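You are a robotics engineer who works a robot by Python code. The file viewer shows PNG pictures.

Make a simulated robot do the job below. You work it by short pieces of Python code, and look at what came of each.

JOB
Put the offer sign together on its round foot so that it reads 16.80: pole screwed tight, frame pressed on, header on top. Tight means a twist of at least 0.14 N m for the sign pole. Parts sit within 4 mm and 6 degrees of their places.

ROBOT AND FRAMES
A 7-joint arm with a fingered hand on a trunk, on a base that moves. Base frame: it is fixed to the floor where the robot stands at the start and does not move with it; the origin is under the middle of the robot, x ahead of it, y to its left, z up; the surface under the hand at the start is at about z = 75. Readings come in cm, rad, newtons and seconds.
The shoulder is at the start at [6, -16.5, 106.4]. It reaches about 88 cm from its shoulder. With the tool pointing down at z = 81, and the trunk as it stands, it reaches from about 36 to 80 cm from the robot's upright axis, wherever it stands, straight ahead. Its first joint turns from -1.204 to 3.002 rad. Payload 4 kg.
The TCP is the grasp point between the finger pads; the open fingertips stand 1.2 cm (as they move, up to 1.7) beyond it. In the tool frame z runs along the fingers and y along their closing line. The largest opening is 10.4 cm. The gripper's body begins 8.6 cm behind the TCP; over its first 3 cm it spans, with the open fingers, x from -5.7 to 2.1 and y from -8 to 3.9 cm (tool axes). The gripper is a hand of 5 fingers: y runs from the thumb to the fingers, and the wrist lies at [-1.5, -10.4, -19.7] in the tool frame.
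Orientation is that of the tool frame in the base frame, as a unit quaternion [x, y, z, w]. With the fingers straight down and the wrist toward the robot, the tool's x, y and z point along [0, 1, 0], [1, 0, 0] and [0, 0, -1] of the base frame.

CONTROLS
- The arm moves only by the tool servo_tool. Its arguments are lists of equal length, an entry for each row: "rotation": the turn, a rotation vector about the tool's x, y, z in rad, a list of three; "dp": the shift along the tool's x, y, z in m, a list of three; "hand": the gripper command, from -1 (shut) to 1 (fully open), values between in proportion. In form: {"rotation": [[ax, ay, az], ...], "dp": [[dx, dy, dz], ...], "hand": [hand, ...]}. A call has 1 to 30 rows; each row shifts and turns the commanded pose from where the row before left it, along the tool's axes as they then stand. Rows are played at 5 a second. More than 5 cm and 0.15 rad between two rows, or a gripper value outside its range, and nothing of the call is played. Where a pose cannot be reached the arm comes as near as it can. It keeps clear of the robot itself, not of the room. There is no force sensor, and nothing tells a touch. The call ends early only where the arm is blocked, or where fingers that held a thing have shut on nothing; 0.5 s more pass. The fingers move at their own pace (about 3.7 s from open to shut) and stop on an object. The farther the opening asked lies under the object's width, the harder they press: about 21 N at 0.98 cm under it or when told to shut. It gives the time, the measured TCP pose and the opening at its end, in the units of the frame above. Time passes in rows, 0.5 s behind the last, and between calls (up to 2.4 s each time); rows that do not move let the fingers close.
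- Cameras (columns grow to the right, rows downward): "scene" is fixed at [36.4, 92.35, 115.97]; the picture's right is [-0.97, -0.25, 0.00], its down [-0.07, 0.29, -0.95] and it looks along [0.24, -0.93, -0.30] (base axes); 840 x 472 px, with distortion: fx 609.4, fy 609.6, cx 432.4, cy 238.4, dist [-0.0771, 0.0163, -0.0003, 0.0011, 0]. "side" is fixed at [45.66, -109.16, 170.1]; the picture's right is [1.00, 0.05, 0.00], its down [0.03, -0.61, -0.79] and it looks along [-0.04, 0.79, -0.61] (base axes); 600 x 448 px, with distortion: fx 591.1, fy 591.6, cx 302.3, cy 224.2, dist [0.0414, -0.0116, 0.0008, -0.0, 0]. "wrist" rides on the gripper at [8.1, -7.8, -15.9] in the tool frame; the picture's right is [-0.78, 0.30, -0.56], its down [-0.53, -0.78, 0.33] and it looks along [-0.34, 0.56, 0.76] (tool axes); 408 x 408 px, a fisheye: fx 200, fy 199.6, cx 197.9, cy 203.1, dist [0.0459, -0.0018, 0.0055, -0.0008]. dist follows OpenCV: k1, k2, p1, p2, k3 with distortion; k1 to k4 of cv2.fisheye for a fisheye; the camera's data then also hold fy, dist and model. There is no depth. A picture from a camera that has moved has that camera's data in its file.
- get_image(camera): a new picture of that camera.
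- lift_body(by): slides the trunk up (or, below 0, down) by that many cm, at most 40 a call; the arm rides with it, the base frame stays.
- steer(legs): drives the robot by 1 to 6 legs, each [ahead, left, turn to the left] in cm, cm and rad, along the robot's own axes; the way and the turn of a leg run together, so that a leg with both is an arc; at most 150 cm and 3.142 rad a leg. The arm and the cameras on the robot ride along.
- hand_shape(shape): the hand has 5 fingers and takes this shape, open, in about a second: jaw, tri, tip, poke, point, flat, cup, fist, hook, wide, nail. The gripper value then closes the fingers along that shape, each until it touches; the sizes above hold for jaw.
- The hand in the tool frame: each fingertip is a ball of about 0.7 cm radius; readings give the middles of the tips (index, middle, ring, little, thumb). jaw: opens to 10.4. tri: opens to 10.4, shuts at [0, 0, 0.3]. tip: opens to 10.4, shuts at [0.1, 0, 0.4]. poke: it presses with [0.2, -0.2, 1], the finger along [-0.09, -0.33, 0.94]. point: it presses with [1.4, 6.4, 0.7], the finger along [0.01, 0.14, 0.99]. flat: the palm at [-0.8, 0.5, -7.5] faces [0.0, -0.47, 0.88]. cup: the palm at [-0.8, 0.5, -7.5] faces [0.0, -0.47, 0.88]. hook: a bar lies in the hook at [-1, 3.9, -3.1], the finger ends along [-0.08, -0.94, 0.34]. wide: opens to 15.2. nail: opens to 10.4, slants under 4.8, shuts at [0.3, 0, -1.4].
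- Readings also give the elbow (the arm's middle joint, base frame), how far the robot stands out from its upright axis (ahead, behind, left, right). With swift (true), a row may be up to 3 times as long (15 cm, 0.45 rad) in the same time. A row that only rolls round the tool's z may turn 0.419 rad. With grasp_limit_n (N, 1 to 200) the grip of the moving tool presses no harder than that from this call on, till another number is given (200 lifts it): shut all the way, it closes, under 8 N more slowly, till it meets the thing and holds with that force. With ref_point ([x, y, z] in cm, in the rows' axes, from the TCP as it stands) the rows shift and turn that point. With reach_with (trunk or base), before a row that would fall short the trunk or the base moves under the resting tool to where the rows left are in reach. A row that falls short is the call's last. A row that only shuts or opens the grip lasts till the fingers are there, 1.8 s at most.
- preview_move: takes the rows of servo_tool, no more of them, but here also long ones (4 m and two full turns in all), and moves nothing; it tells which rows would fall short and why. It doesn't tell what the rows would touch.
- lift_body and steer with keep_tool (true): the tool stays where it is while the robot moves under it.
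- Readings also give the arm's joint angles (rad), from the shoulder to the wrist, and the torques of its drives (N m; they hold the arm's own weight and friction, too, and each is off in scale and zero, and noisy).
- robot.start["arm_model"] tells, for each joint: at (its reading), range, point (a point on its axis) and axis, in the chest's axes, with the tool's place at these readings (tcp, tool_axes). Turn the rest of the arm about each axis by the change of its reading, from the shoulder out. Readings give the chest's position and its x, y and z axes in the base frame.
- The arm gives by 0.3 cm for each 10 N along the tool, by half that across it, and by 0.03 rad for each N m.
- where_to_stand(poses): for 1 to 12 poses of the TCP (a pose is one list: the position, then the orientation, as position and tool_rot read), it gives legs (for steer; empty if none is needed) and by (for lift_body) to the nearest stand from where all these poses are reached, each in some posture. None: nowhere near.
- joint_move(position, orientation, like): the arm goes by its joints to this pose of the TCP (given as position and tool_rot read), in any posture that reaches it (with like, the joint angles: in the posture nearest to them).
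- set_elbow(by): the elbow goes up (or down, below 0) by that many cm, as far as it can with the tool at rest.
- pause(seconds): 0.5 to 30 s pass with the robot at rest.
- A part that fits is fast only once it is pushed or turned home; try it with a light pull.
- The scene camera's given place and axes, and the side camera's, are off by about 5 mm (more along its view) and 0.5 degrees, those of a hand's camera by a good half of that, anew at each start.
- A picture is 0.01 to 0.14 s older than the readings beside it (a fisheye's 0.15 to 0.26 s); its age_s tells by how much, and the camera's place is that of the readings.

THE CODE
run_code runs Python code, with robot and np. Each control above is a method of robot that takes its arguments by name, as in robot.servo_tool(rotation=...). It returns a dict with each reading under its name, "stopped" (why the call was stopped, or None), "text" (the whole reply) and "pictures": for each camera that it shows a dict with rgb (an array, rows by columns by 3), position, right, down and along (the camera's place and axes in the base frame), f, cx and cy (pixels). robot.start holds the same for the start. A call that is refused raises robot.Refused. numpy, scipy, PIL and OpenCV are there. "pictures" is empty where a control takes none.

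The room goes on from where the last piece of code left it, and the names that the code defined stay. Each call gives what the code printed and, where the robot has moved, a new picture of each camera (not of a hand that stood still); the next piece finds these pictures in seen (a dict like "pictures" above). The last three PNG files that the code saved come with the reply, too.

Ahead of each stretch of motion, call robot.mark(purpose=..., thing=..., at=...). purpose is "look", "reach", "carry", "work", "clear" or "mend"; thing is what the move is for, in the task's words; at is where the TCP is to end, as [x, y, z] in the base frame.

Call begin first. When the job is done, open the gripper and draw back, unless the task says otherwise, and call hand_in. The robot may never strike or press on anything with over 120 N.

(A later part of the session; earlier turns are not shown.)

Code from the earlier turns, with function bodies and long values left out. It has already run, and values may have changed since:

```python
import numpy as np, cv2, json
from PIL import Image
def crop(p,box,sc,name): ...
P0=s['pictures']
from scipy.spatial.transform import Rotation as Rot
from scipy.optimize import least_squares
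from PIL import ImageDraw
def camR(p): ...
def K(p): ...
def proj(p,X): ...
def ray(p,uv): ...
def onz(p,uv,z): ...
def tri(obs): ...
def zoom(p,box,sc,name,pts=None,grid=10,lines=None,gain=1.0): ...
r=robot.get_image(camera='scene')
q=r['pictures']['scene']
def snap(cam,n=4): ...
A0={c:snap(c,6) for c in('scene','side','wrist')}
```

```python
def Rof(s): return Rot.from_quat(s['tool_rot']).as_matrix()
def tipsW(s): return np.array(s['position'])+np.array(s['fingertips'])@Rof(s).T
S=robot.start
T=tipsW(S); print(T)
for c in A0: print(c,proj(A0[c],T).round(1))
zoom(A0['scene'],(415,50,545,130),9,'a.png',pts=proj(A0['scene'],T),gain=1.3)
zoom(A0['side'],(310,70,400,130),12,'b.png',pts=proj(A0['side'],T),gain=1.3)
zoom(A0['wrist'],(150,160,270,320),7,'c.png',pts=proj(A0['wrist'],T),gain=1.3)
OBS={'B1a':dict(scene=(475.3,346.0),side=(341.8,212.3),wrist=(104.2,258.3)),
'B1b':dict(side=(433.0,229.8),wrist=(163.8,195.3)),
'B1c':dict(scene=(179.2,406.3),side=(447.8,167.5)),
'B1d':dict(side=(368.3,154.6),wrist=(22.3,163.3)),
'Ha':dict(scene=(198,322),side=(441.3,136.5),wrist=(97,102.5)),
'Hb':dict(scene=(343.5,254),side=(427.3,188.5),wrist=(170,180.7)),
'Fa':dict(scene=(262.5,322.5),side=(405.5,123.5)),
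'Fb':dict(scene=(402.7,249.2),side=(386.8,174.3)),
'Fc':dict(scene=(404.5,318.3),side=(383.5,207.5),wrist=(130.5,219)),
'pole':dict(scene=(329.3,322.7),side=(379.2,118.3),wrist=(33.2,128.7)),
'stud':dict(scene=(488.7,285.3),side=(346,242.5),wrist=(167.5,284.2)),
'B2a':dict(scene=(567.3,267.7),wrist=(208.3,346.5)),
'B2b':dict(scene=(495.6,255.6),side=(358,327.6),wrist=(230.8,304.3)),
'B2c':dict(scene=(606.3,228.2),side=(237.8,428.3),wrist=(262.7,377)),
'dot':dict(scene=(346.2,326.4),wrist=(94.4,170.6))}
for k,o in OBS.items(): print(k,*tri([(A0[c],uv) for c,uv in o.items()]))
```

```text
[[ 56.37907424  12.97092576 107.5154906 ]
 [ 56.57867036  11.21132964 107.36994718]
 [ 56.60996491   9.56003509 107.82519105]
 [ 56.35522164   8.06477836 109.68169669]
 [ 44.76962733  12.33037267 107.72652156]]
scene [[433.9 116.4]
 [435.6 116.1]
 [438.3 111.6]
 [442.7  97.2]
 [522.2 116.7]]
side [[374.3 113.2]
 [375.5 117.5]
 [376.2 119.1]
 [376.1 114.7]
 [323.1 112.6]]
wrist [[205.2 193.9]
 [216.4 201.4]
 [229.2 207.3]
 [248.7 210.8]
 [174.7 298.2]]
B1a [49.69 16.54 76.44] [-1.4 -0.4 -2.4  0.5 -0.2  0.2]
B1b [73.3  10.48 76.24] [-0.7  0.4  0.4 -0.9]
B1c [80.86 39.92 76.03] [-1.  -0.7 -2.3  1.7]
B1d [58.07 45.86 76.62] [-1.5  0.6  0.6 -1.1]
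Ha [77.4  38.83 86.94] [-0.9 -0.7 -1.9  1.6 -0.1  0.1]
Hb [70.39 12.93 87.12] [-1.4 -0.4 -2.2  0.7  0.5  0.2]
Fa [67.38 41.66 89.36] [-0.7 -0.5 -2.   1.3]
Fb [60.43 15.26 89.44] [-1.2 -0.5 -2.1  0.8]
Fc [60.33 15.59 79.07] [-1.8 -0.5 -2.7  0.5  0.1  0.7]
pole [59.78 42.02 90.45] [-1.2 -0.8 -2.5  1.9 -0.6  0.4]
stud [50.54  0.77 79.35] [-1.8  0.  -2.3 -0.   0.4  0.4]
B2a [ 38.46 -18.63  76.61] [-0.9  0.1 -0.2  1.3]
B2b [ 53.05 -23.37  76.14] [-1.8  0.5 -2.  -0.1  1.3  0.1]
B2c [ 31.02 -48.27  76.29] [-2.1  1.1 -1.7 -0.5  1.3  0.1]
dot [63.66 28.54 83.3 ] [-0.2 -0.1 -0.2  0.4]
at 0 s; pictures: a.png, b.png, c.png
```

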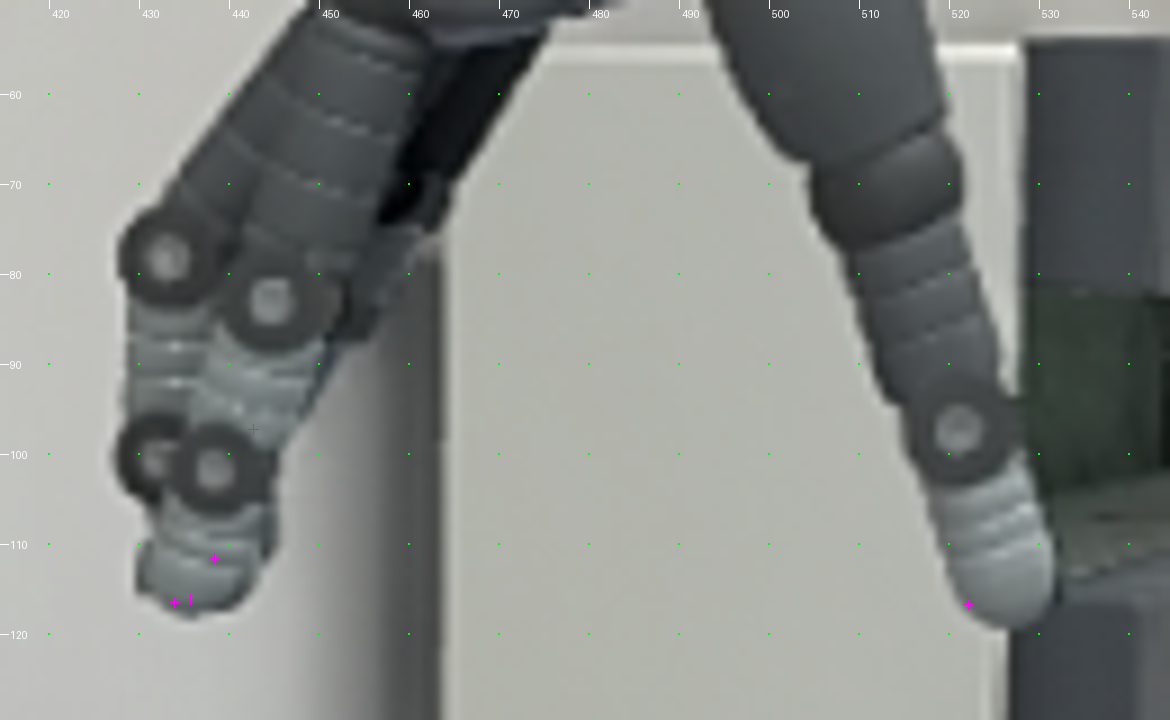

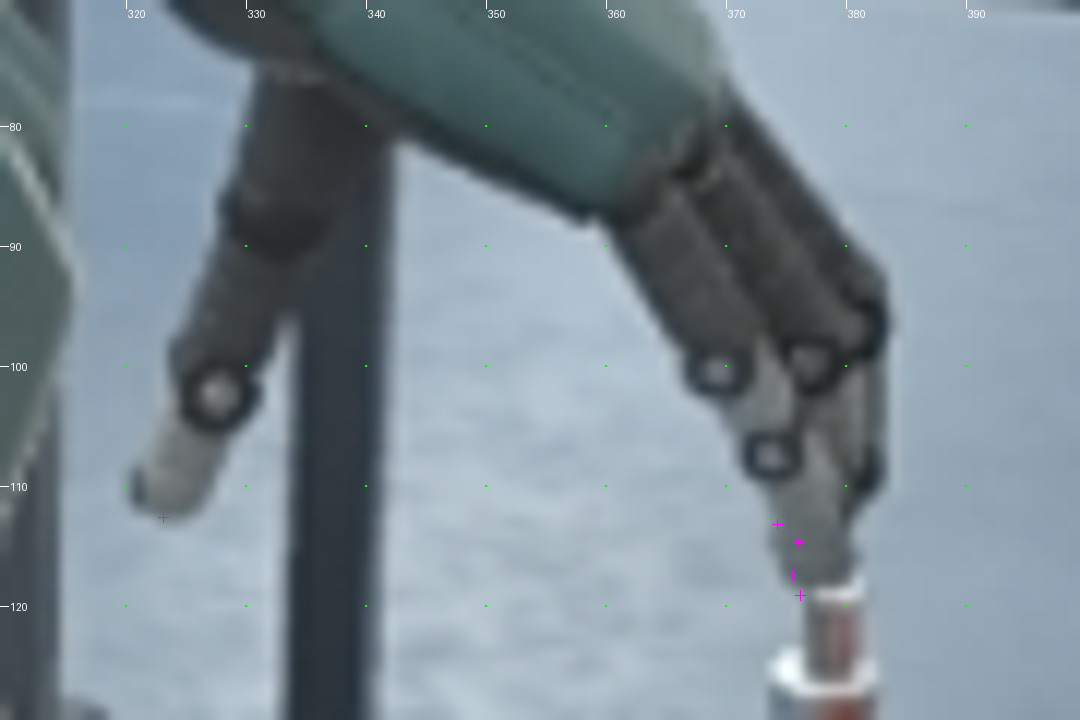

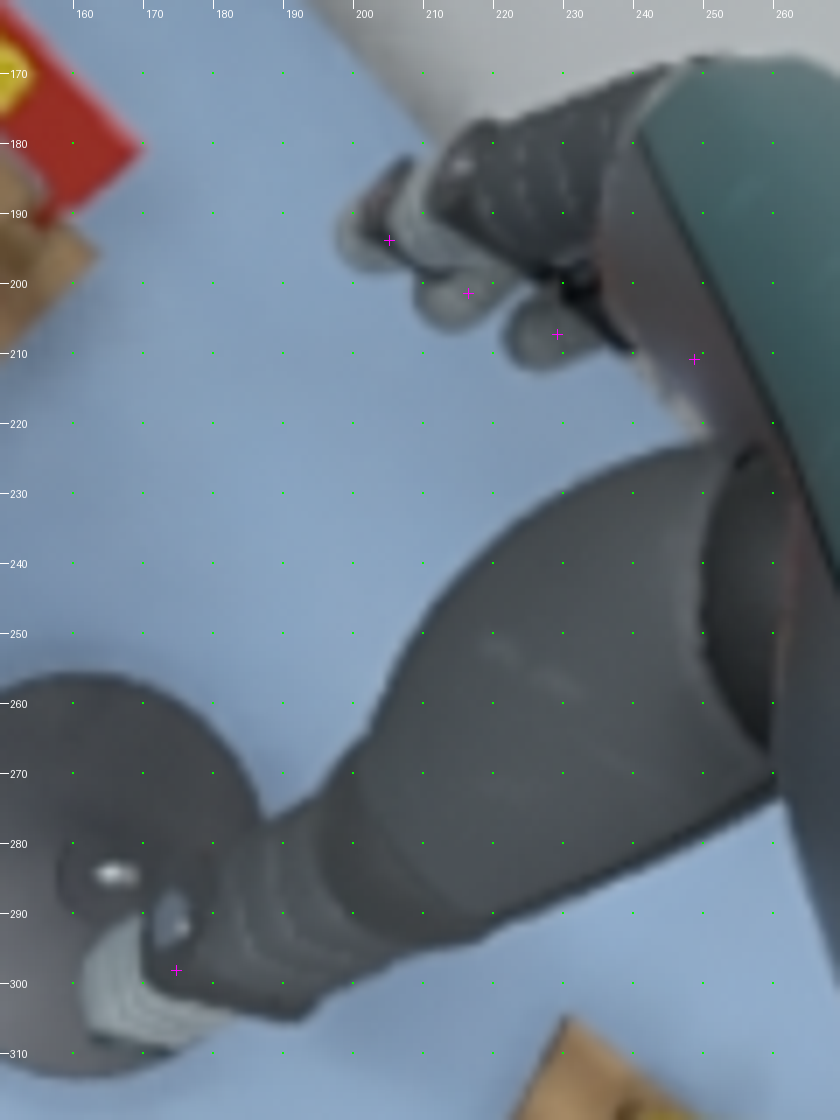

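```python
np.set_printoptions(precision=3,suppress=True,linewidth=160)
CAL={'scene':np.zeros(6),'side':np.zeros(6),'wrist':np.zeros(6)}
def corr(p,cam,c=None):
    c=CAL[cam] if c is None else c
    R=camR(p); q=dict(p)
    q['position']=np.asarray(p['position'],float)+R.T@c[:3]
    R2=Rot.from_rotvec(c[3:]).as_matrix()@R
    q['right'],q['down'],q['along']=R2
    return q
VIEWS={'scene':('scene',A0['scene']),'side':('side',A0['side']),'wrist':('wrist',A0['wrist'])}
KNOWN=[('scene',T[4],(526.3,113.6),0.8),('scene',T[0],(437.3,112.7),0.8),('side',T[4],(323.8,109.6),0.6),('side',T[2],(377.2,115.8),1.0),
('wrist',T[0],(202.5,193.5),0.7),('wrist',T[1],(213.8,201.5),0.7),('wrist',T[2],(226.7,207.3),0.7),('wrist',T[4],(170,299.5),2)]
SAMEZ=[['B1a','B1b','B1c','B1d','B2a','B2b','B2c'],['Ha','Hb'],['Fa','Fb']]
def BA(verbose=True):
    names=list(OBS); cams=['scene','side','wrist']
    X0=np.array([tri([(corr(VIEWS[v][1],VIEWS[v][0]),uv) for v,uv in OBS[k].items()])[0] for k in names])
    def res(x,show=False):
        C={c:x[6*i:6*i+6] for i,c in enumerate(cams)}; X=dict(zip(names,x[18:].reshape(-1,3)))
        V={v:corr(p,c,C[c]) for v,(c,p) in VIEWS.items()}
        r=[]
        for c in cams:
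            k=0.6 if c=='wrist' else 1
            r+=list(C[c]/(k*np.array([.35,.35,.7,.006,.006,.006])))
        for k in names:
            e=np.concatenate([(proj(V[v],X[k])[0]-uv) for v,uv in OBS[k].items()]); r+=list(e/0.4)
            if show: print(k,X[k],e.round(1))
        for v,P,uv,sg in KNOWN:
            e=proj(V[v],P)[0]-uv; r+=list(e/sg)
            if show: print(v,e.round(1))
        for g in SAMEZ:
            z=np.array([X[k][2] for k in g]); r+=list((z-z.mean())/0.03)
        return np.array(r)
    o=least_squares(res,np.r_[np.concatenate([CAL[c] for c in cams]),X0.ravel()],x_scale='jac')
    for i,c in enumerate(cams): CAL[c]=o.x[6*i:6*i+6]
    res(o.x,verbose); print(CAL,o.cost)
    return dict(zip(names,o.x[18:].reshape(-1,3)))
X=BA()
for a,b in[('B1a','B1d'),('B1b','B1c'),('B1a','B1b'),('B1d','B1c'),('Hb','Ha'),('Fb','Fa'),('B2c','B2a'),('B2a','B2b')]:
    d=X[b]-X[a]; print(a,b,np.linalg.norm(d).round(2),np.degrees(np.arctan2(d[1],d[0])).round(2))
zoom(A0['scene'],(300,310,380,460),8,'a.png',gain=1.3)
zoom(A0['scene'],(250,285,320,335),18,'b.png',gain=1.5)
zoom(A0['scene'],(345,240,415,290),18,'c.png',gain=1.5)
```

```text
B1a [50.178 16.066 75.769] [ 0.2  0.4 -0.1  0.5  0.1 -0.3]
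B1b [73.435 10.011 75.753] [ 0.2  0.1 -0.2  0.2]
B1c [81.35  39.754 75.743] [-0.  -0.1 -0.1 -0.1]
B1d [58.265 45.79  75.748] [-0.3  0.   0.2 -0.2]
Ha [77.829 38.666 86.644] [ 0.1 -0.1  0.3 -0.2 -0.2 -0. ]
Hb [70.847 12.607 86.658] [-0.1  0.1  0.1  0.  -0.1  0.3]
Fa [67.862 41.432 88.99 ] [ 0.1  0.1  0.4 -0.1]
Fb [60.852 15.045 88.982] [ 0.1 -0.   0.1 -0.1]
Fc [60.821 15.212 78.546] [-0.4 -0.1 -0.3 -0.  -0.   0.4]
pole [60.211 41.847 90.077] [-0.1 -0.1 -0.2  0.3 -0.2  0.1]
stud [50.971  0.249 78.78 ] [-0.  -0.  -0.1  0.  -0.  -0.1]
B2a [ 39.028 -19.717  75.747] [-0.1 -0.1 -0.1  0.1]
B2b [ 53.405 -23.842  75.728] [ 0.1 -0.3 -0.1 -0.4  0.4 -0.1]
B2c [ 31.261 -48.82   75.753] [ 0.1  0.1  0.   0.   0.  -0.1]
dot [64.248 28.285 82.902] [ 0.2  0.1  0.1 -0.3]
scene [-0.2 -0.4]
scene [-0.1  0.7]
side [ 0.1 -0.1]
side [-0.2  0.3]
wrist [0.  0.2]
wrist [ 0.1 -0.2]
wrist [0.1 0.1]
wrist [ 0.7 -0.4]
{'scene': array([-0.324,  0.199,  0.519,  0.001,  0.002, -0.005]), 'side': array([-0.022, -0.047, -0.181,  0.006,  0.001,  0.002]), 'wrist': array([ 0.263,  0.027,  0.227, -0.001, -0.002,  0.002])} 13.335210777991755
B1a B1d 30.8 74.78
B1b B1c 30.78 75.1
B1a B1b 24.03 -14.59
B1d B1c 23.86 -14.65
Hb Ha 26.98 75.0
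Fb Fa 27.3 75.12
B2c B2a 30.12 75.06
B2a B2b 14.96 -16.01
at 0 s; pictures: a.png, b.png, c.png
```

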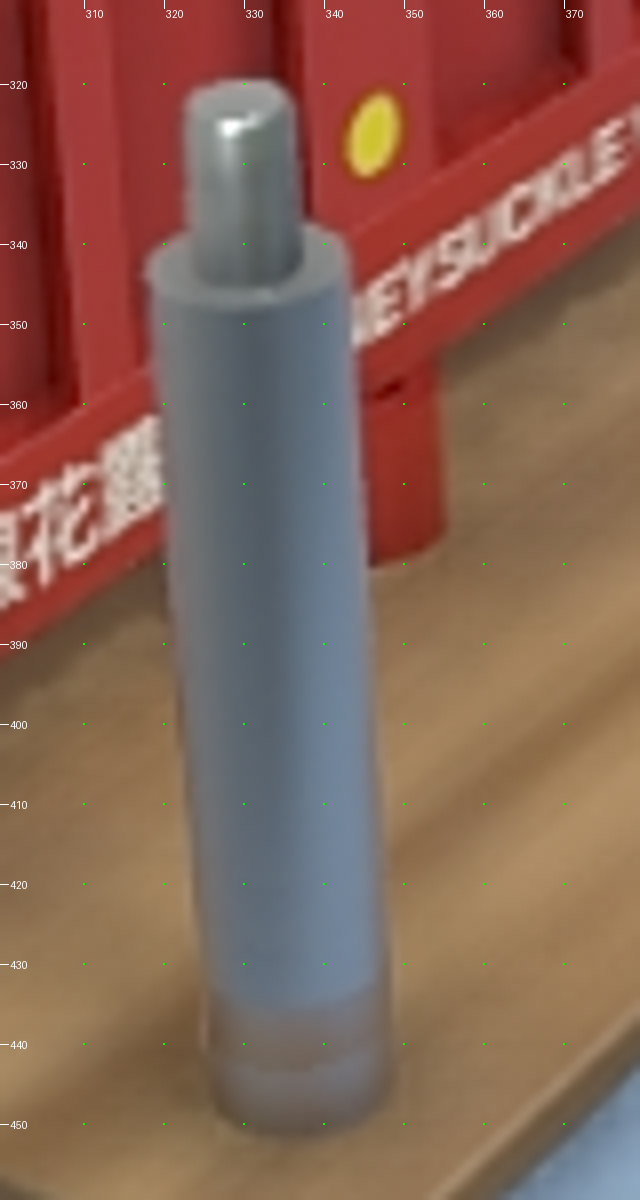

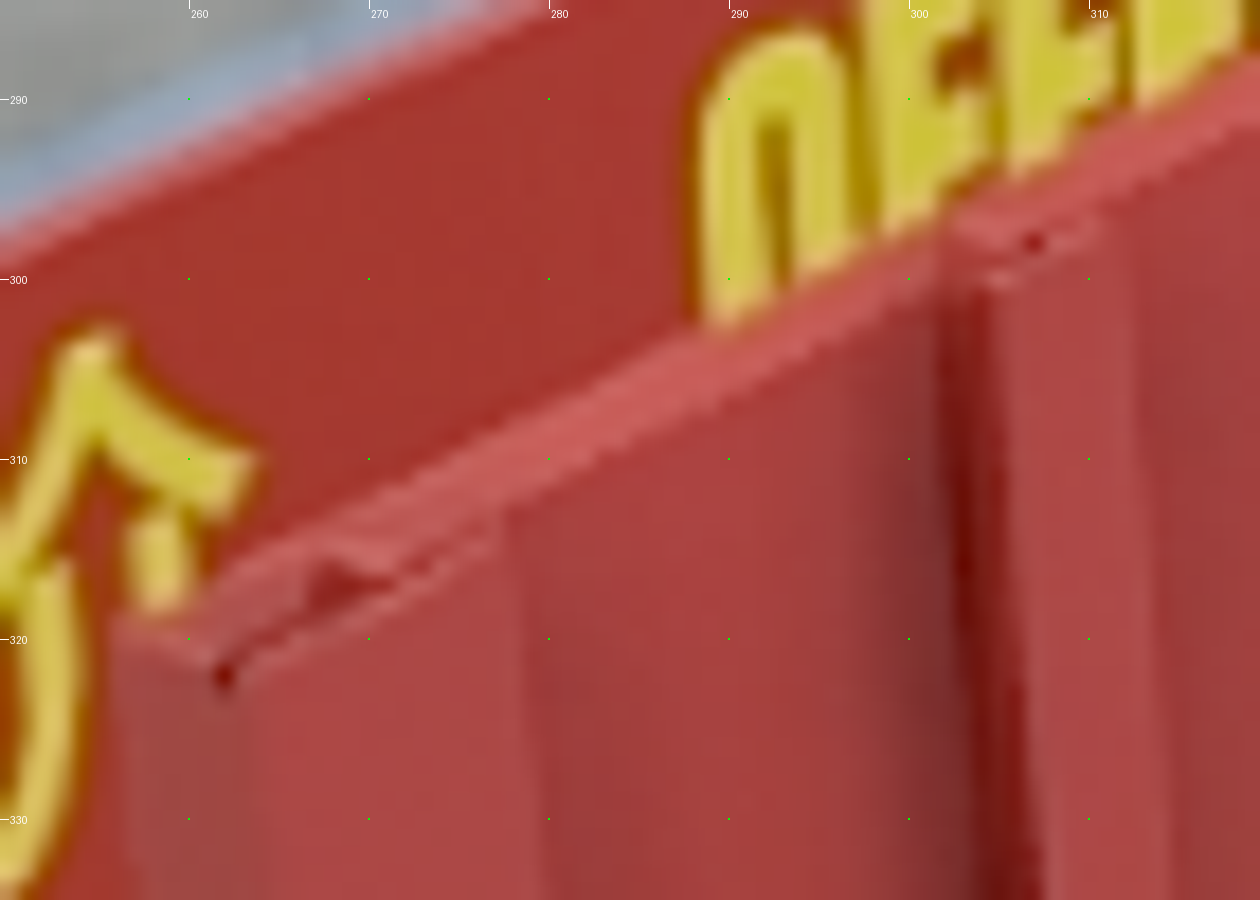

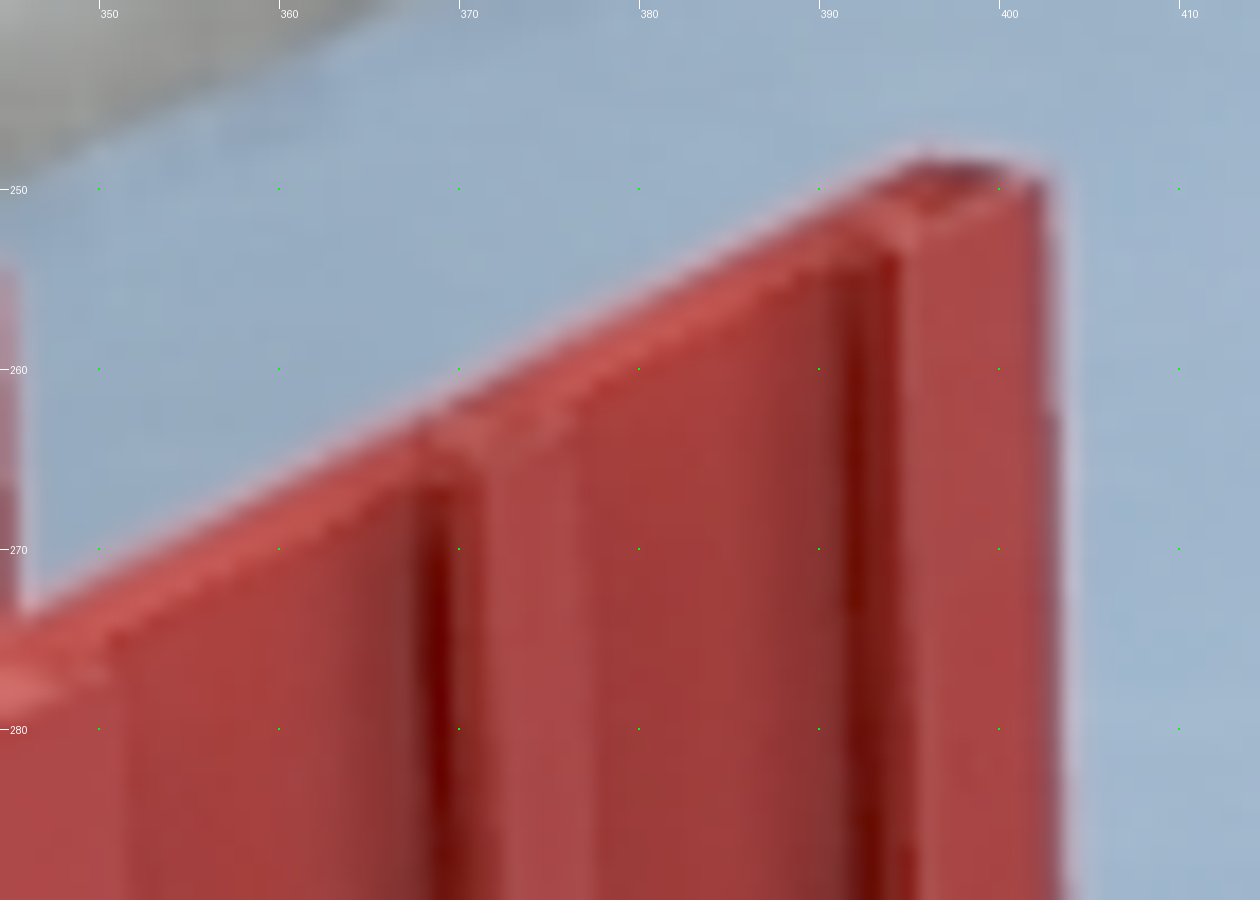

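```python
from scipy.ndimage import map_coordinates, gaussian_filter1d
C0={c:corr(A0[c],c) for c in A0}
yaw=np.radians(-15); N=np.array([np.cos(yaw),np.sin(yaw),0]); U=np.array([-np.sin(yaw),np.cos(yaw),0]); Z=np.array([0,0,1.])
def samp(p,uv):
    a=np.asarray(p['rgb'],float)
    if '_sp' not in p or p.get('_spid')!=id(p['rgb']):
        from scipy.ndimage import spline_filter
        p['_sp']=[spline_filter(a[...,k],3) for k in range(3)]; p['_spid']=id(p['rgb'])
    return np.stack([map_coordinates(p['_sp'][k],[uv[...,1],uv[...,0]],order=3,prefilter=False,mode='mirror') for k in range(3)],-1)
def rectify(p,O,ex,ey,xr,yr,sc,name,gain=1.0,step=1,marks=None):
    xs=np.arange(xr[0],xr[1],1/sc); ys=np.arange(yr[1],yr[0],-1/sc)
    G=O+xs[None,:,None]*ex+ys[:,None,None]*ey
    sub=G[::4,::4]; uv=proj(p,sub.reshape(-1,3)).reshape(sub.shape[0],sub.shape[1],2)
    ii,jj=np.meshgrid(np.arange(len(ys))/4,np.arange(len(xs))/4,indexing='ij')
    uv=np.stack([map_coordinates(uv[...,k],[ii,jj],order=1,mode='nearest') for k in range(2)],-1)
    a=np.clip(samp(p,uv),0,255); a=255*(a/255)**(1/gain)
    im=Image.fromarray(a.astype(np.uint8)); d=ImageDraw.Draw(im)
    for x in np.arange(np.ceil(xr[0]),xr[1],step):
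        X_=(x-xr[0])*sc; d.line([X_,0,X_,8],fill='white'); d.text((X_+2,8),'%g'%x,fill='white')
        for y in np.arange(np.ceil(yr[0]),yr[1],step):
            Y_=(yr[1]-y)*sc; d.rectangle([X_-1,Y_-1,X_,Y_],fill=(0,255,0))
    for y in np.arange(np.ceil(yr[0]),yr[1],step):
        Y_=(yr[1]-y)*sc; d.line([0,Y_,8,Y_],fill='white'); d.text((10,Y_-5),'%g'%y,fill='white')
    if marks is not None:
        for L in marks: d.line([((x-xr[0])*sc,(yr[1]-y)*sc) for x,y in L],fill=(0,255,255))
    if name: im.save(name)
    return im
def findedge(p,uv,nrm,w=2.0,mode='rgb'):
    t=np.arange(-w-1,w+1.01,0.1); P=uv[:,None,:]+t[None,:,None]*nrm[:,None,:]
    a=samp(p,P)
    if mode=='lum': a=(a@np.array([.299,.587,.114]))[...,None]*1.7
    g=np.linalg.norm(gaussian_filter1d(a,4,axis=1,order=1,mode='nearest'),axis=2)*10
    m=np.abs(t)<=w+1e-6; g=g[:,m]; tt=t[m]; i=g.argmax(1); ok=(i>0)&(i<len(tt)-1)
    i=np.clip(i,1,len(tt)-2); k=np.arange(len(i)); a_,b_,c_=g[k,i-1],g[k,i],g[k,i+1]
    off=tt[i]+0.1*np.clip(0.5*(a_-c_)/(a_-2*b_+c_-1e-9),-1,1)
    return off,ok&(b_>6),b_
def seg(a,b,n=10,t0=0.08,t1=0.92):
    t=np.linspace(t0,t1,n)[:,None]; return np.asarray(a,float)*(1-t)+np.asarray(b,float)*t
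def cylsil(p,a,b,r,side,n=10,t0=.05,t1=.95):
    a=np.asarray(a,float);b=np.asarray(b,float); ax=(b-a)/np.linalg.norm(b-a); v=p['position']-a; v=v-ax*(v@ax); d=np.linalg.norm(v); v/=d
    w=np.cross(ax,v); o=r*(r/d*v+side*np.sqrt(1-(r/d)**2)*w); return seg(a+o,b+o,n,t0,t1)
def arc(p,c,r,a0,a1,n=12,ax=Z):
    c=np.asarray(c,float); v=p['position']-c; v=v-ax*(v@ax); v/=np.linalg.norm(v); w=np.cross(ax,v); t=np.radians(np.linspace(a0,a1,n))[:,None]
    return c+r*(np.cos(t)*v+np.sin(t)*w)
def fit(model,x0,prior=None,iters=(2.5,1.5,1.2),mode='rgb',verbose=True):
    # model(x)-> list of (picture, 3D polyline)
    x=np.array(x0,float); xi=x.copy()
    for w in iters:
        M=[]
        for p,L in model(x):
            uv=proj(p,L); tg=np.gradient(uv,axis=0); tg/=np.linalg.norm(tg,axis=1)[:,None]; nr=np.c_[-tg[:,1],tg[:,0]]
            off,ok,st=findedge(p,uv,nr,w,mode); M.append((uv+off[:,None]*nr,nr,ok))
        def rs(x): return [(((proj(p,L)-m)*nr).sum(1))[ok] for (p,L),(m,nr,ok) in zip(model(x),M)]
        def res(x):
            r=np.concatenate(rs(x))/0.3
            r=np.sign(r)*np.sqrt(2*(np.sqrt(1+r*r)-1))
            return r if prior is None else np.r_[r,(x-xi)/np.asarray(prior)]
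        o=least_squares(res,x,x_scale='jac'); x=o.x
    if verbose:
        print('x',x); print('sd',np.sqrt(np.diag(np.linalg.pinv(o.jac.T@o.jac))))
        print('res',[(len(r),round(float(r.mean()),2),round(float(r.std()),2)) if len(r) else None for r in rs(x)])
    return x
def show(model,x,p,box,sc,name,gain=1.2):
    zoom(p,box,sc,name,lines=[proj(q,L) for q,L in model(x) if q['rgb'] is p['rgb']],gain=gain)
def polem(x):
    b=np.array([x[0],x[1],75.75]); t=b+Z*x[3]; tt=b+Z*x[5]; E=[]
    for c in C0:
        p=C0[c]
        for s_ in(1,-1): E.append((p,cylsil(p,b,t,x[2],s_,14)))
        E.append((p,arc(p,b,x[2],-50,50,6)))
    p=C0['scene']
    E+=[(p,arc(p,t,x[2],-50,50,6)),(p,cylsil(p,t,tt,x[4],1,5,.3,.85)),(p,cylsil(p,t,tt,x[4],-1,5,.3,.85)),(p,arc(p,tt,x[4]-.05,140,220,5))]
    return E
xp=fit(polem,[60.2,41.85,1.1,12.3,0.6,14.3])
def footm(x):
    c=lambda z:np.array([x[0],x[1],z]); E=[]
    for cam in('scene','side'):
        p=C0[cam]
        E+=[(p,arc(p,c(x[4]),x[2]-.05,100,260,20)),(p,arc(p,c(x[3]),x[2],-75,75,20)),(p,arc(p,c(x[4]),x[2],-60,0,10)),(p,arc(p,c(x[6]),x[5],-50,50,8)),(p,arc(p,c(x[7]),x[5],-50,50,8))]
    p=C0['wrist']; E+=[(p,arc(p,c(x[3]),x[2],-75,75,20))]
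    return E
xf=fit(footm,[50.97,0.25,7.5,75.15,76.1,1.8,77.2,76.8],iters=(2,1.2,1))
show(polem,xp,C0['scene'],(300,310,380,460),7,'a.png')
show(footm,xf,C0['scene'],(430,270,550,340),10,'b.png')
Fmid=(X['Fa']+X['Fb'])/2; Fmid[2]=0
rectify(C0['scene'],Fmid,-U,Z,(-15,15),(75,91),45,'c.png',gain=1.3);
```

```text
x [60.221 41.823  1.233 12.427  0.697 14.354]
sd [0.007 0.014 0.006 0.026 0.01  0.017]
res [(14, -0.06, 0.5), (14, 0.21, 0.36), (6, 0.6, 0.17), (14, 0.13, 0.31), (14, -0.25, 0.37), (6, 0.44, 0.04), (13, 0.1, 0.21), (13, 0.05, 0.32), (6, 0.14, 0.1), (2, -0.0, 0.13), (5, -0.09, 0.09), (5, -0.1, 0.2), (5, -0.0, 0.09)]
x [50.975  0.174  7.455 75.097 76.191  1.546 77.012 76.561]
sd [0.012 0.013 0.012 0.016 0.012 0.088 0.056 0.052]
res [(20, -0.04, 0.12), (20, -0.01, 0.08), (9, -0.22, 0.45), (8, 0.14, 0.16), (8, -0.13, 0.11), (20, -0.01, 0.1), (20, 0.03, 0.22), (10, 0.09, 0.13), (8, -0.31, 0.13), (6, 0.99, 0.17), (20, -0.04, 0.3)]
at 0 s; pictures: a.png, b.png, c.png
```

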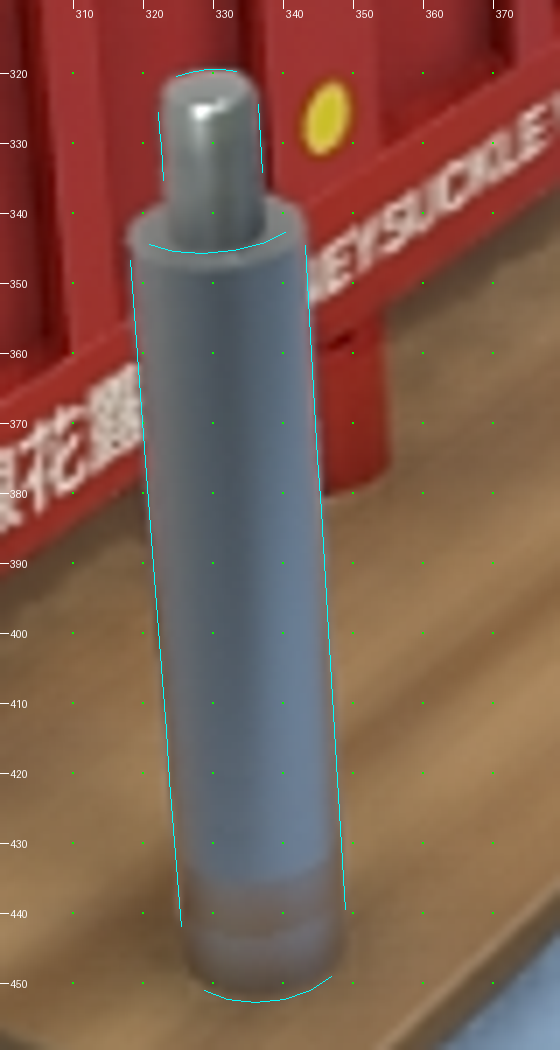

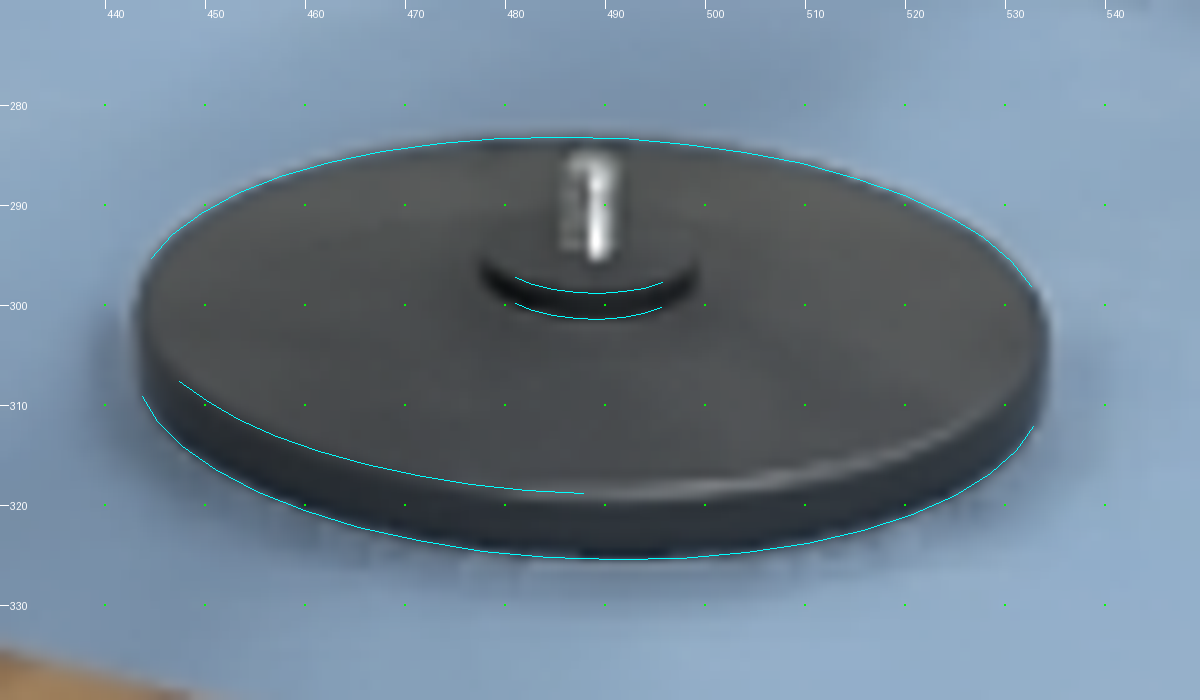

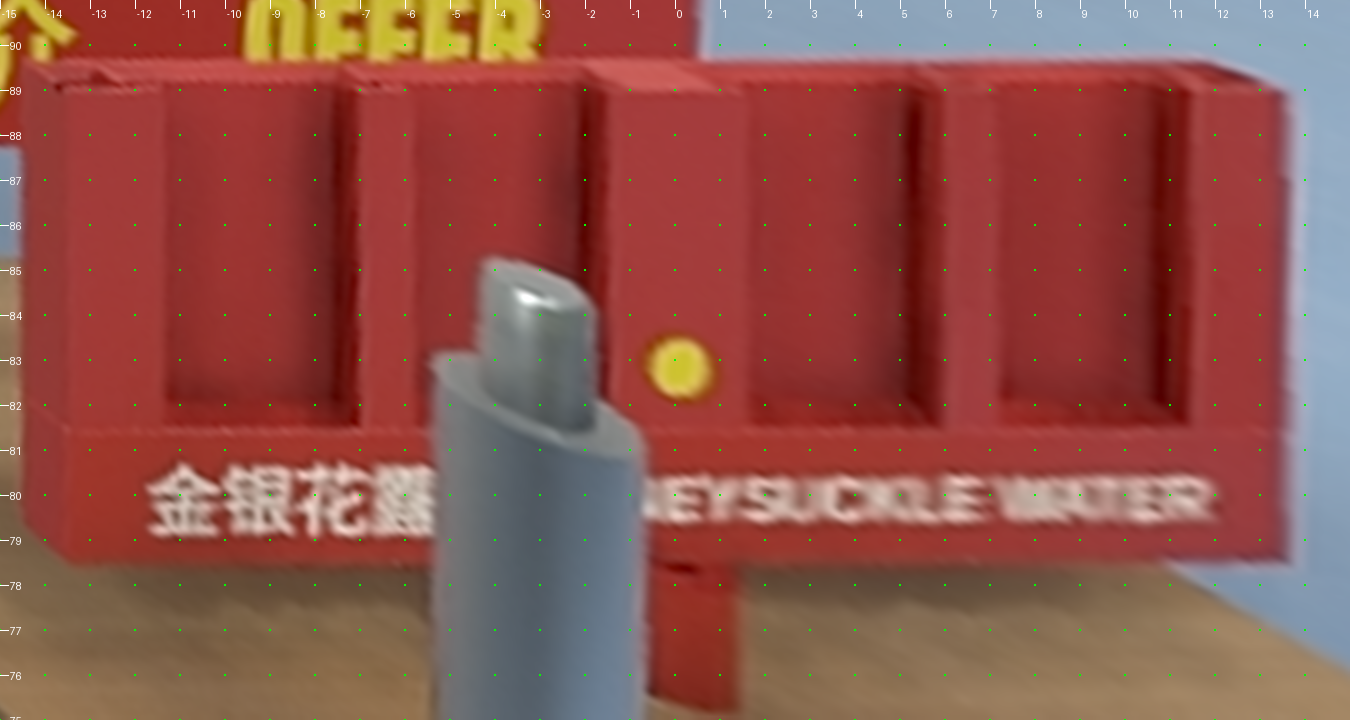

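```python
def loc(P): P=np.asarray(P); return np.array([P@N,P@U,P[2]])
def W(n,u,z): return n*N+u*U+z*Z
cs={'1sh':((596.4,196),(252,397)),'1tabL':((592,191.2),(260,372)),'1tabR':((594,190.5),(256.8,379)),
'6sh':((549.3,193.3),(313.8,394.3)),'6shL':((542.7,197.5),(321,373.5)),'6tabR':((548,187.6),(315.3,384)),
'8shL':((571.5,214.6),(288,318)),'8tabR':((578,202.8),(280.7,328)),
'0sh':((526.5,207.6),(335.3,334.3)),'0tabL':((518.5,205.2),(342.2,311)),'0tabR':((521.7,203.4),(339.8,317.2)),'3sh':((567.8,218),(292,309.5))}
for k,(a,b) in cs.items():
    P,e=tri([(C0['scene'],a),(C0['side'],b)]); print(k,P,loc(P),e)
for k in X: print(k,loc(X[k]))
print(loc(np.r_[xf[:2],0]))
```

```text
1sh [ 34.08 -47.71  83.56] [ 45.267 -37.264  83.56 ] [ 0. -0.  0.  0.]
1tabL [ 35.16 -43.88  85.47] [ 45.319 -33.285  85.47 ] [ 0.1 -0.   0.1  0. ]
1tabR [ 34.73 -45.29  85.34] [ 45.269 -34.758  85.34 ] [ 0.1 -0.   0.1  0. ]
6sh [ 44.7  -46.84  83.8 ] [ 55.3   -33.675  83.8  ] [-0.1 -0.  -0.1  0. ]
6shL [ 45.85 -42.39  83.78] [ 55.259 -29.079  83.78 ] [-0. -0. -0.  0.]
6tabR [ 44.94 -45.84  85.34] [ 55.273 -32.647  85.34 ] [ 0.2  0.   0.1 -0. ]
8shL [ 39.06 -29.31  83.68] [ 45.315 -18.202  83.68 ] [-0. -0. -0. -0.]
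8tabR [ 37.96 -33.33  85.22] [ 45.293 -22.37   85.22 ] [ 0. -0.  0.  0.]
0sh [ 48.42 -33.    83.64] [ 55.311 -19.344  83.64 ] [ 0.2  0.   0.2 -0. ]
0tabL [ 49.67 -28.38  85.23] [ 55.323 -14.557  85.23 ] [ 0.  0.  0. -0.]
0tabR [ 49.2  -30.04  85.23] [ 55.298 -16.283  85.23 ] [ 0.1  0.   0.1 -0. ]
3sh [ 39.69 -26.89  83.58] [ 45.297 -15.701  83.58 ] [-0. -0. -0. -0.]
B1a [44.31  28.505 75.769]
B1b [68.342 28.676 75.753]
B1c [68.289 59.454 75.743]
B1d [44.428 59.31  75.748]
Ha [65.17  57.493 86.644]
Hb [65.17  30.514 86.658]
Fa [54.826 57.584 88.99 ]
Fb [54.884 30.282 88.982]
Fc [54.811 30.436 78.546]
pole [47.329 56.005 90.077]
stud [49.17  13.433 78.78 ]
B2a [42.802 -8.944 75.747]
B2b [57.756 -9.208 75.728]
B2c [ 42.832 -39.066  75.753]
dot [54.739 43.95  82.902]
[49.193 13.361  0.   ]
at 0 s; pictures: none, as the robot has not moved
```

```python
def vstack(ims,name):
    w=max(i.width for i in ims); o=Image.new('RGB',(w,sum(i.height for i in ims))); y=0
    for i in ims: o.paste(i,(0,y)); y+=i.height
    o.save(name)
def hstack(ims,name):
    h=max(i.height for i in ims); o=Image.new('RGB',(sum(i.width for i in ims),h)); x=0
    for i in ims: o.paste(i,(x,0)); x+=i.width
    o.save(name)
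vstack([rectify(C0['scene'],45.1*N,-U,Z,(9,39),(75,87),42,None),rectify(C0['side'],45.5*N,-U,Z,(9,39),(75,87),42,None)],'a.png')
vstack([rectify(C0['scene'],55.1*N,-U,Z,(9,39),(75,87),42,None),rectify(C0['side'],55.5*N,-U,Z,(9,39),(75,87),42,None)],'b.png')
vstack([rectify(C0['scene'],65.0*N+44*U,-U,Z,(-15,15),(75,88),42,None),rectify(C0['wrist'],65.0*N+44*U,-U,Z,(-15,15),(75,88),42,None)],'c.png')
```

```text
at 0 s; pictures: a.png, b.png, c.png
```

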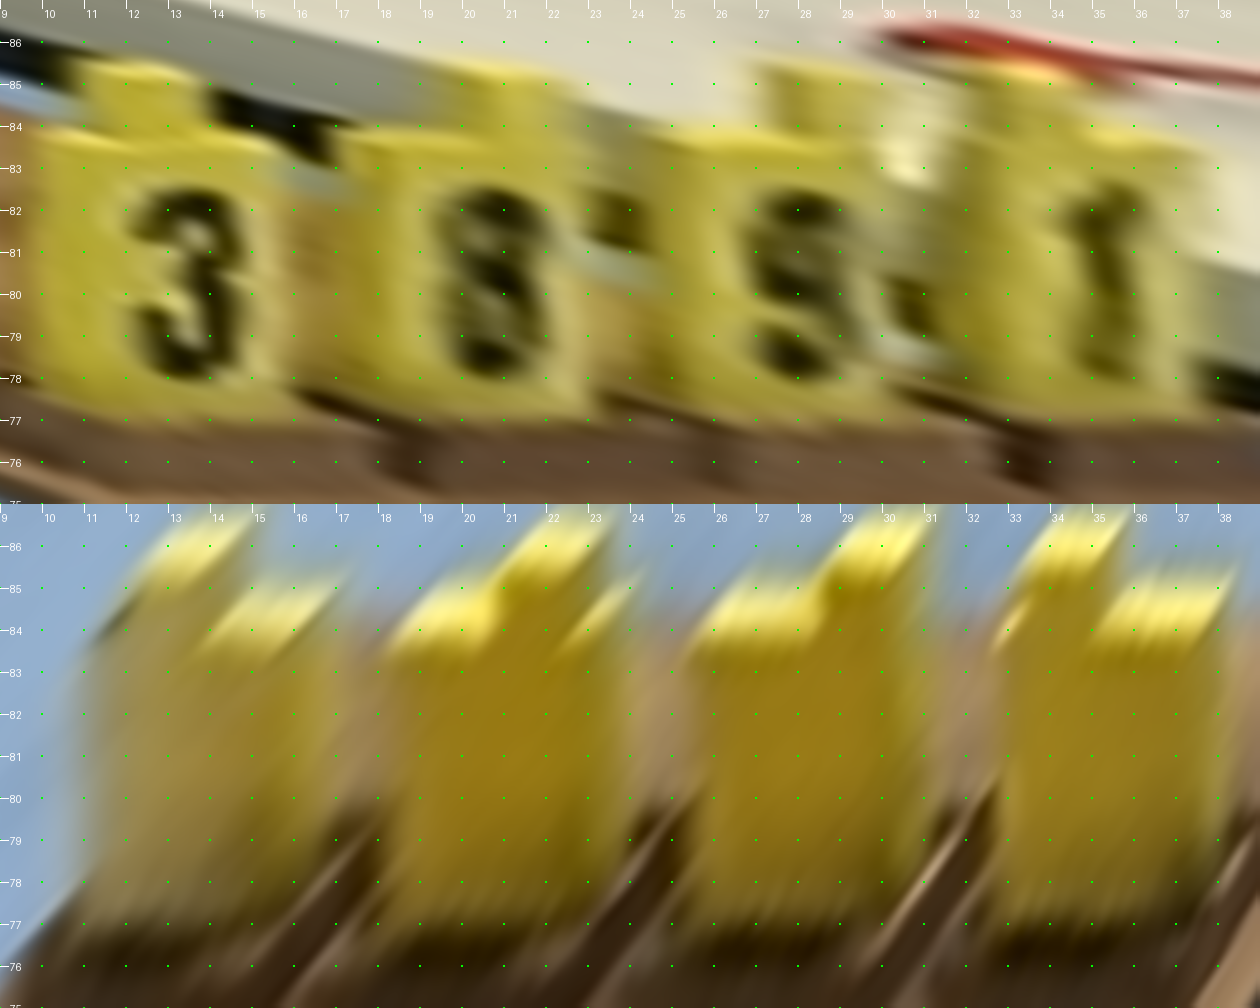

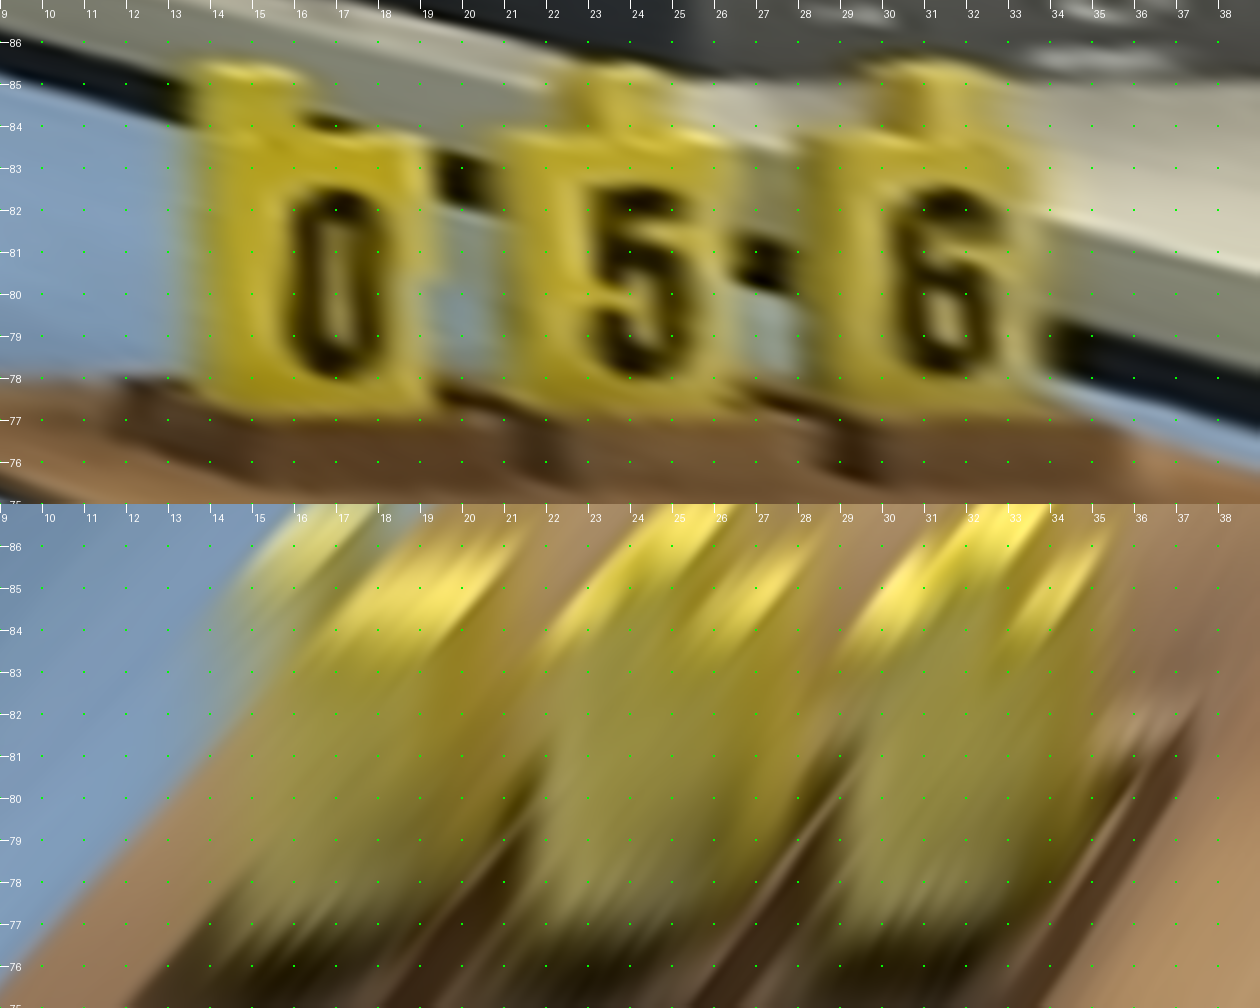

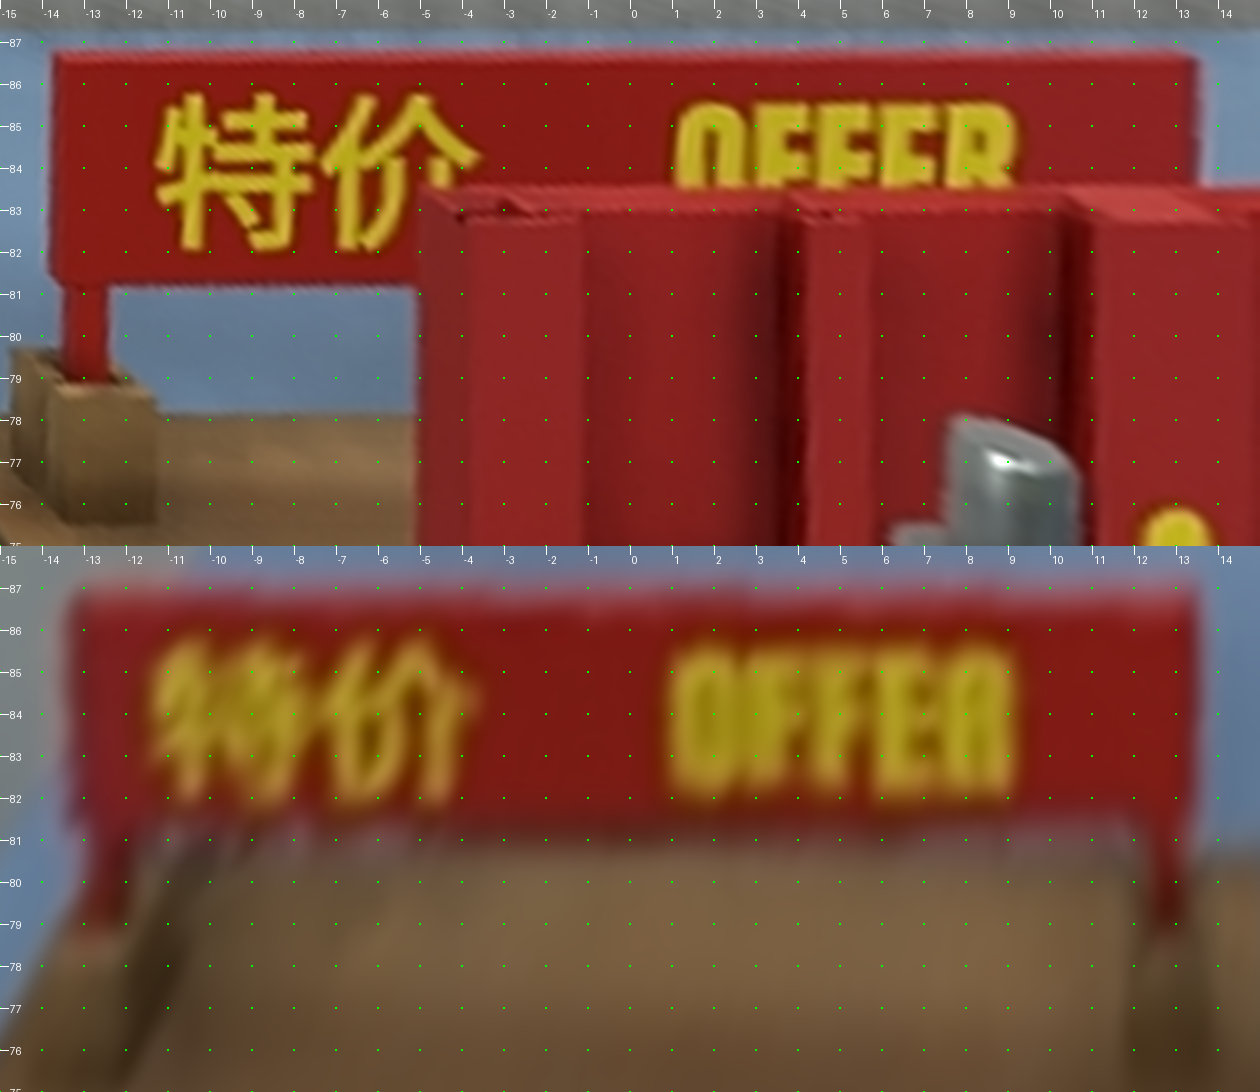

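```python
for uv in[(327,145),(160,440),(518,176)]: P=onz(C0['side'],uv,75.05); print(P,loc(P))
for uv in[(667,233),(446,204),(61,383)]: P=onz(C0['scene'],uv,75.05); print(P,loc(P))
P,e=tri([(C0['scene'],(543,55)),(C0['side'],(347,390))]); print('shelf corner',P,loc(P),e)
AM=robot.start['arm_model']; q0=np.array(AM['at']); PT=np.array(AM['point']); AX=np.array(AM['axis']); RG=np.array(AM['range'])
def FK(q,full=False):
    R=np.eye(3); t=np.zeros(3); pts=[];axs=[]
    for i in range(7):
        pts.append(R@PT[i]+t); axs.append(R@AX[i])
        Ri=Rot.from_rotvec(AX[i]/np.linalg.norm(AX[i])*(q[i]-q0[i])).as_matrix()
        t=t+R@(PT[i]-Ri@PT[i]); R=R@Ri
    p=R@np.array(AM['tcp'])+t; Rt=R@np.array(AM['tool_axes']).T
    return (p,Rt,np.array(pts),np.array(axs)) if full else (p,Rt)
def Rpsi(d):
    a=np.radians(d); y=np.array([np.cos(a),np.sin(a),0]); z=-Z; return np.c_[np.cross(y,z),y,z]
def pose(p,R): return list(map(float,p))+list(map(float,Rot.from_matrix(R).as_quat()))
keys={'pole':([60.2,41.8,86],90),'poleup':([60.2,41.8,96],90),'footA':([51,0.2,88],120),'footB':([51,0.2,88],-45),'frame':([65,28,86],-15),'head':([74.3,25.6,84],-15),'headup':([74.3,25.6,97],-15),'c1':([35,-44.5,84.6],-15),'c6':([45,-45,84.6],-15),'s1':([53.4,9,113],-15),'s4':([48.6,-9,113],-15)}
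print(robot.where_to_stand(poses=[pose(p,Rpsi(a)) for p,a in keys.values()])['text'])
print(robot.where_to_stand(poses=[pose([60.2,41.8,86],Rpsi(50))])['text'])
```

```text
[45.754 52.085 75.05 ] [30.714 62.152 75.05 ]
[ 17.72  -51.249  75.05 ] [ 30.381 -44.917  75.05 ]
[101.122  37.147  75.05 ] [88.062 62.053 75.05 ]
[ 17.489 -50.648  75.05 ] [ 30.002 -44.396  75.05 ]
[ 73.391 -65.518  75.05 ] [ 87.848 -44.291  75.05 ]
[100.673  38.476  75.05 ] [87.285 63.221 75.05 ]
shelf corner [ 48.81 -68.07 114.26] [ 64.765 -53.118 114.26 ] [ 1.1  0.2  0.5 -0.1]
legs: [[15.0, 15.0, 0.0]]
by: 10.0
legs: [[15.0, 15.0, 0.0]]
by: 0.0
at 0 s; pictures: scene, wrist, side
```

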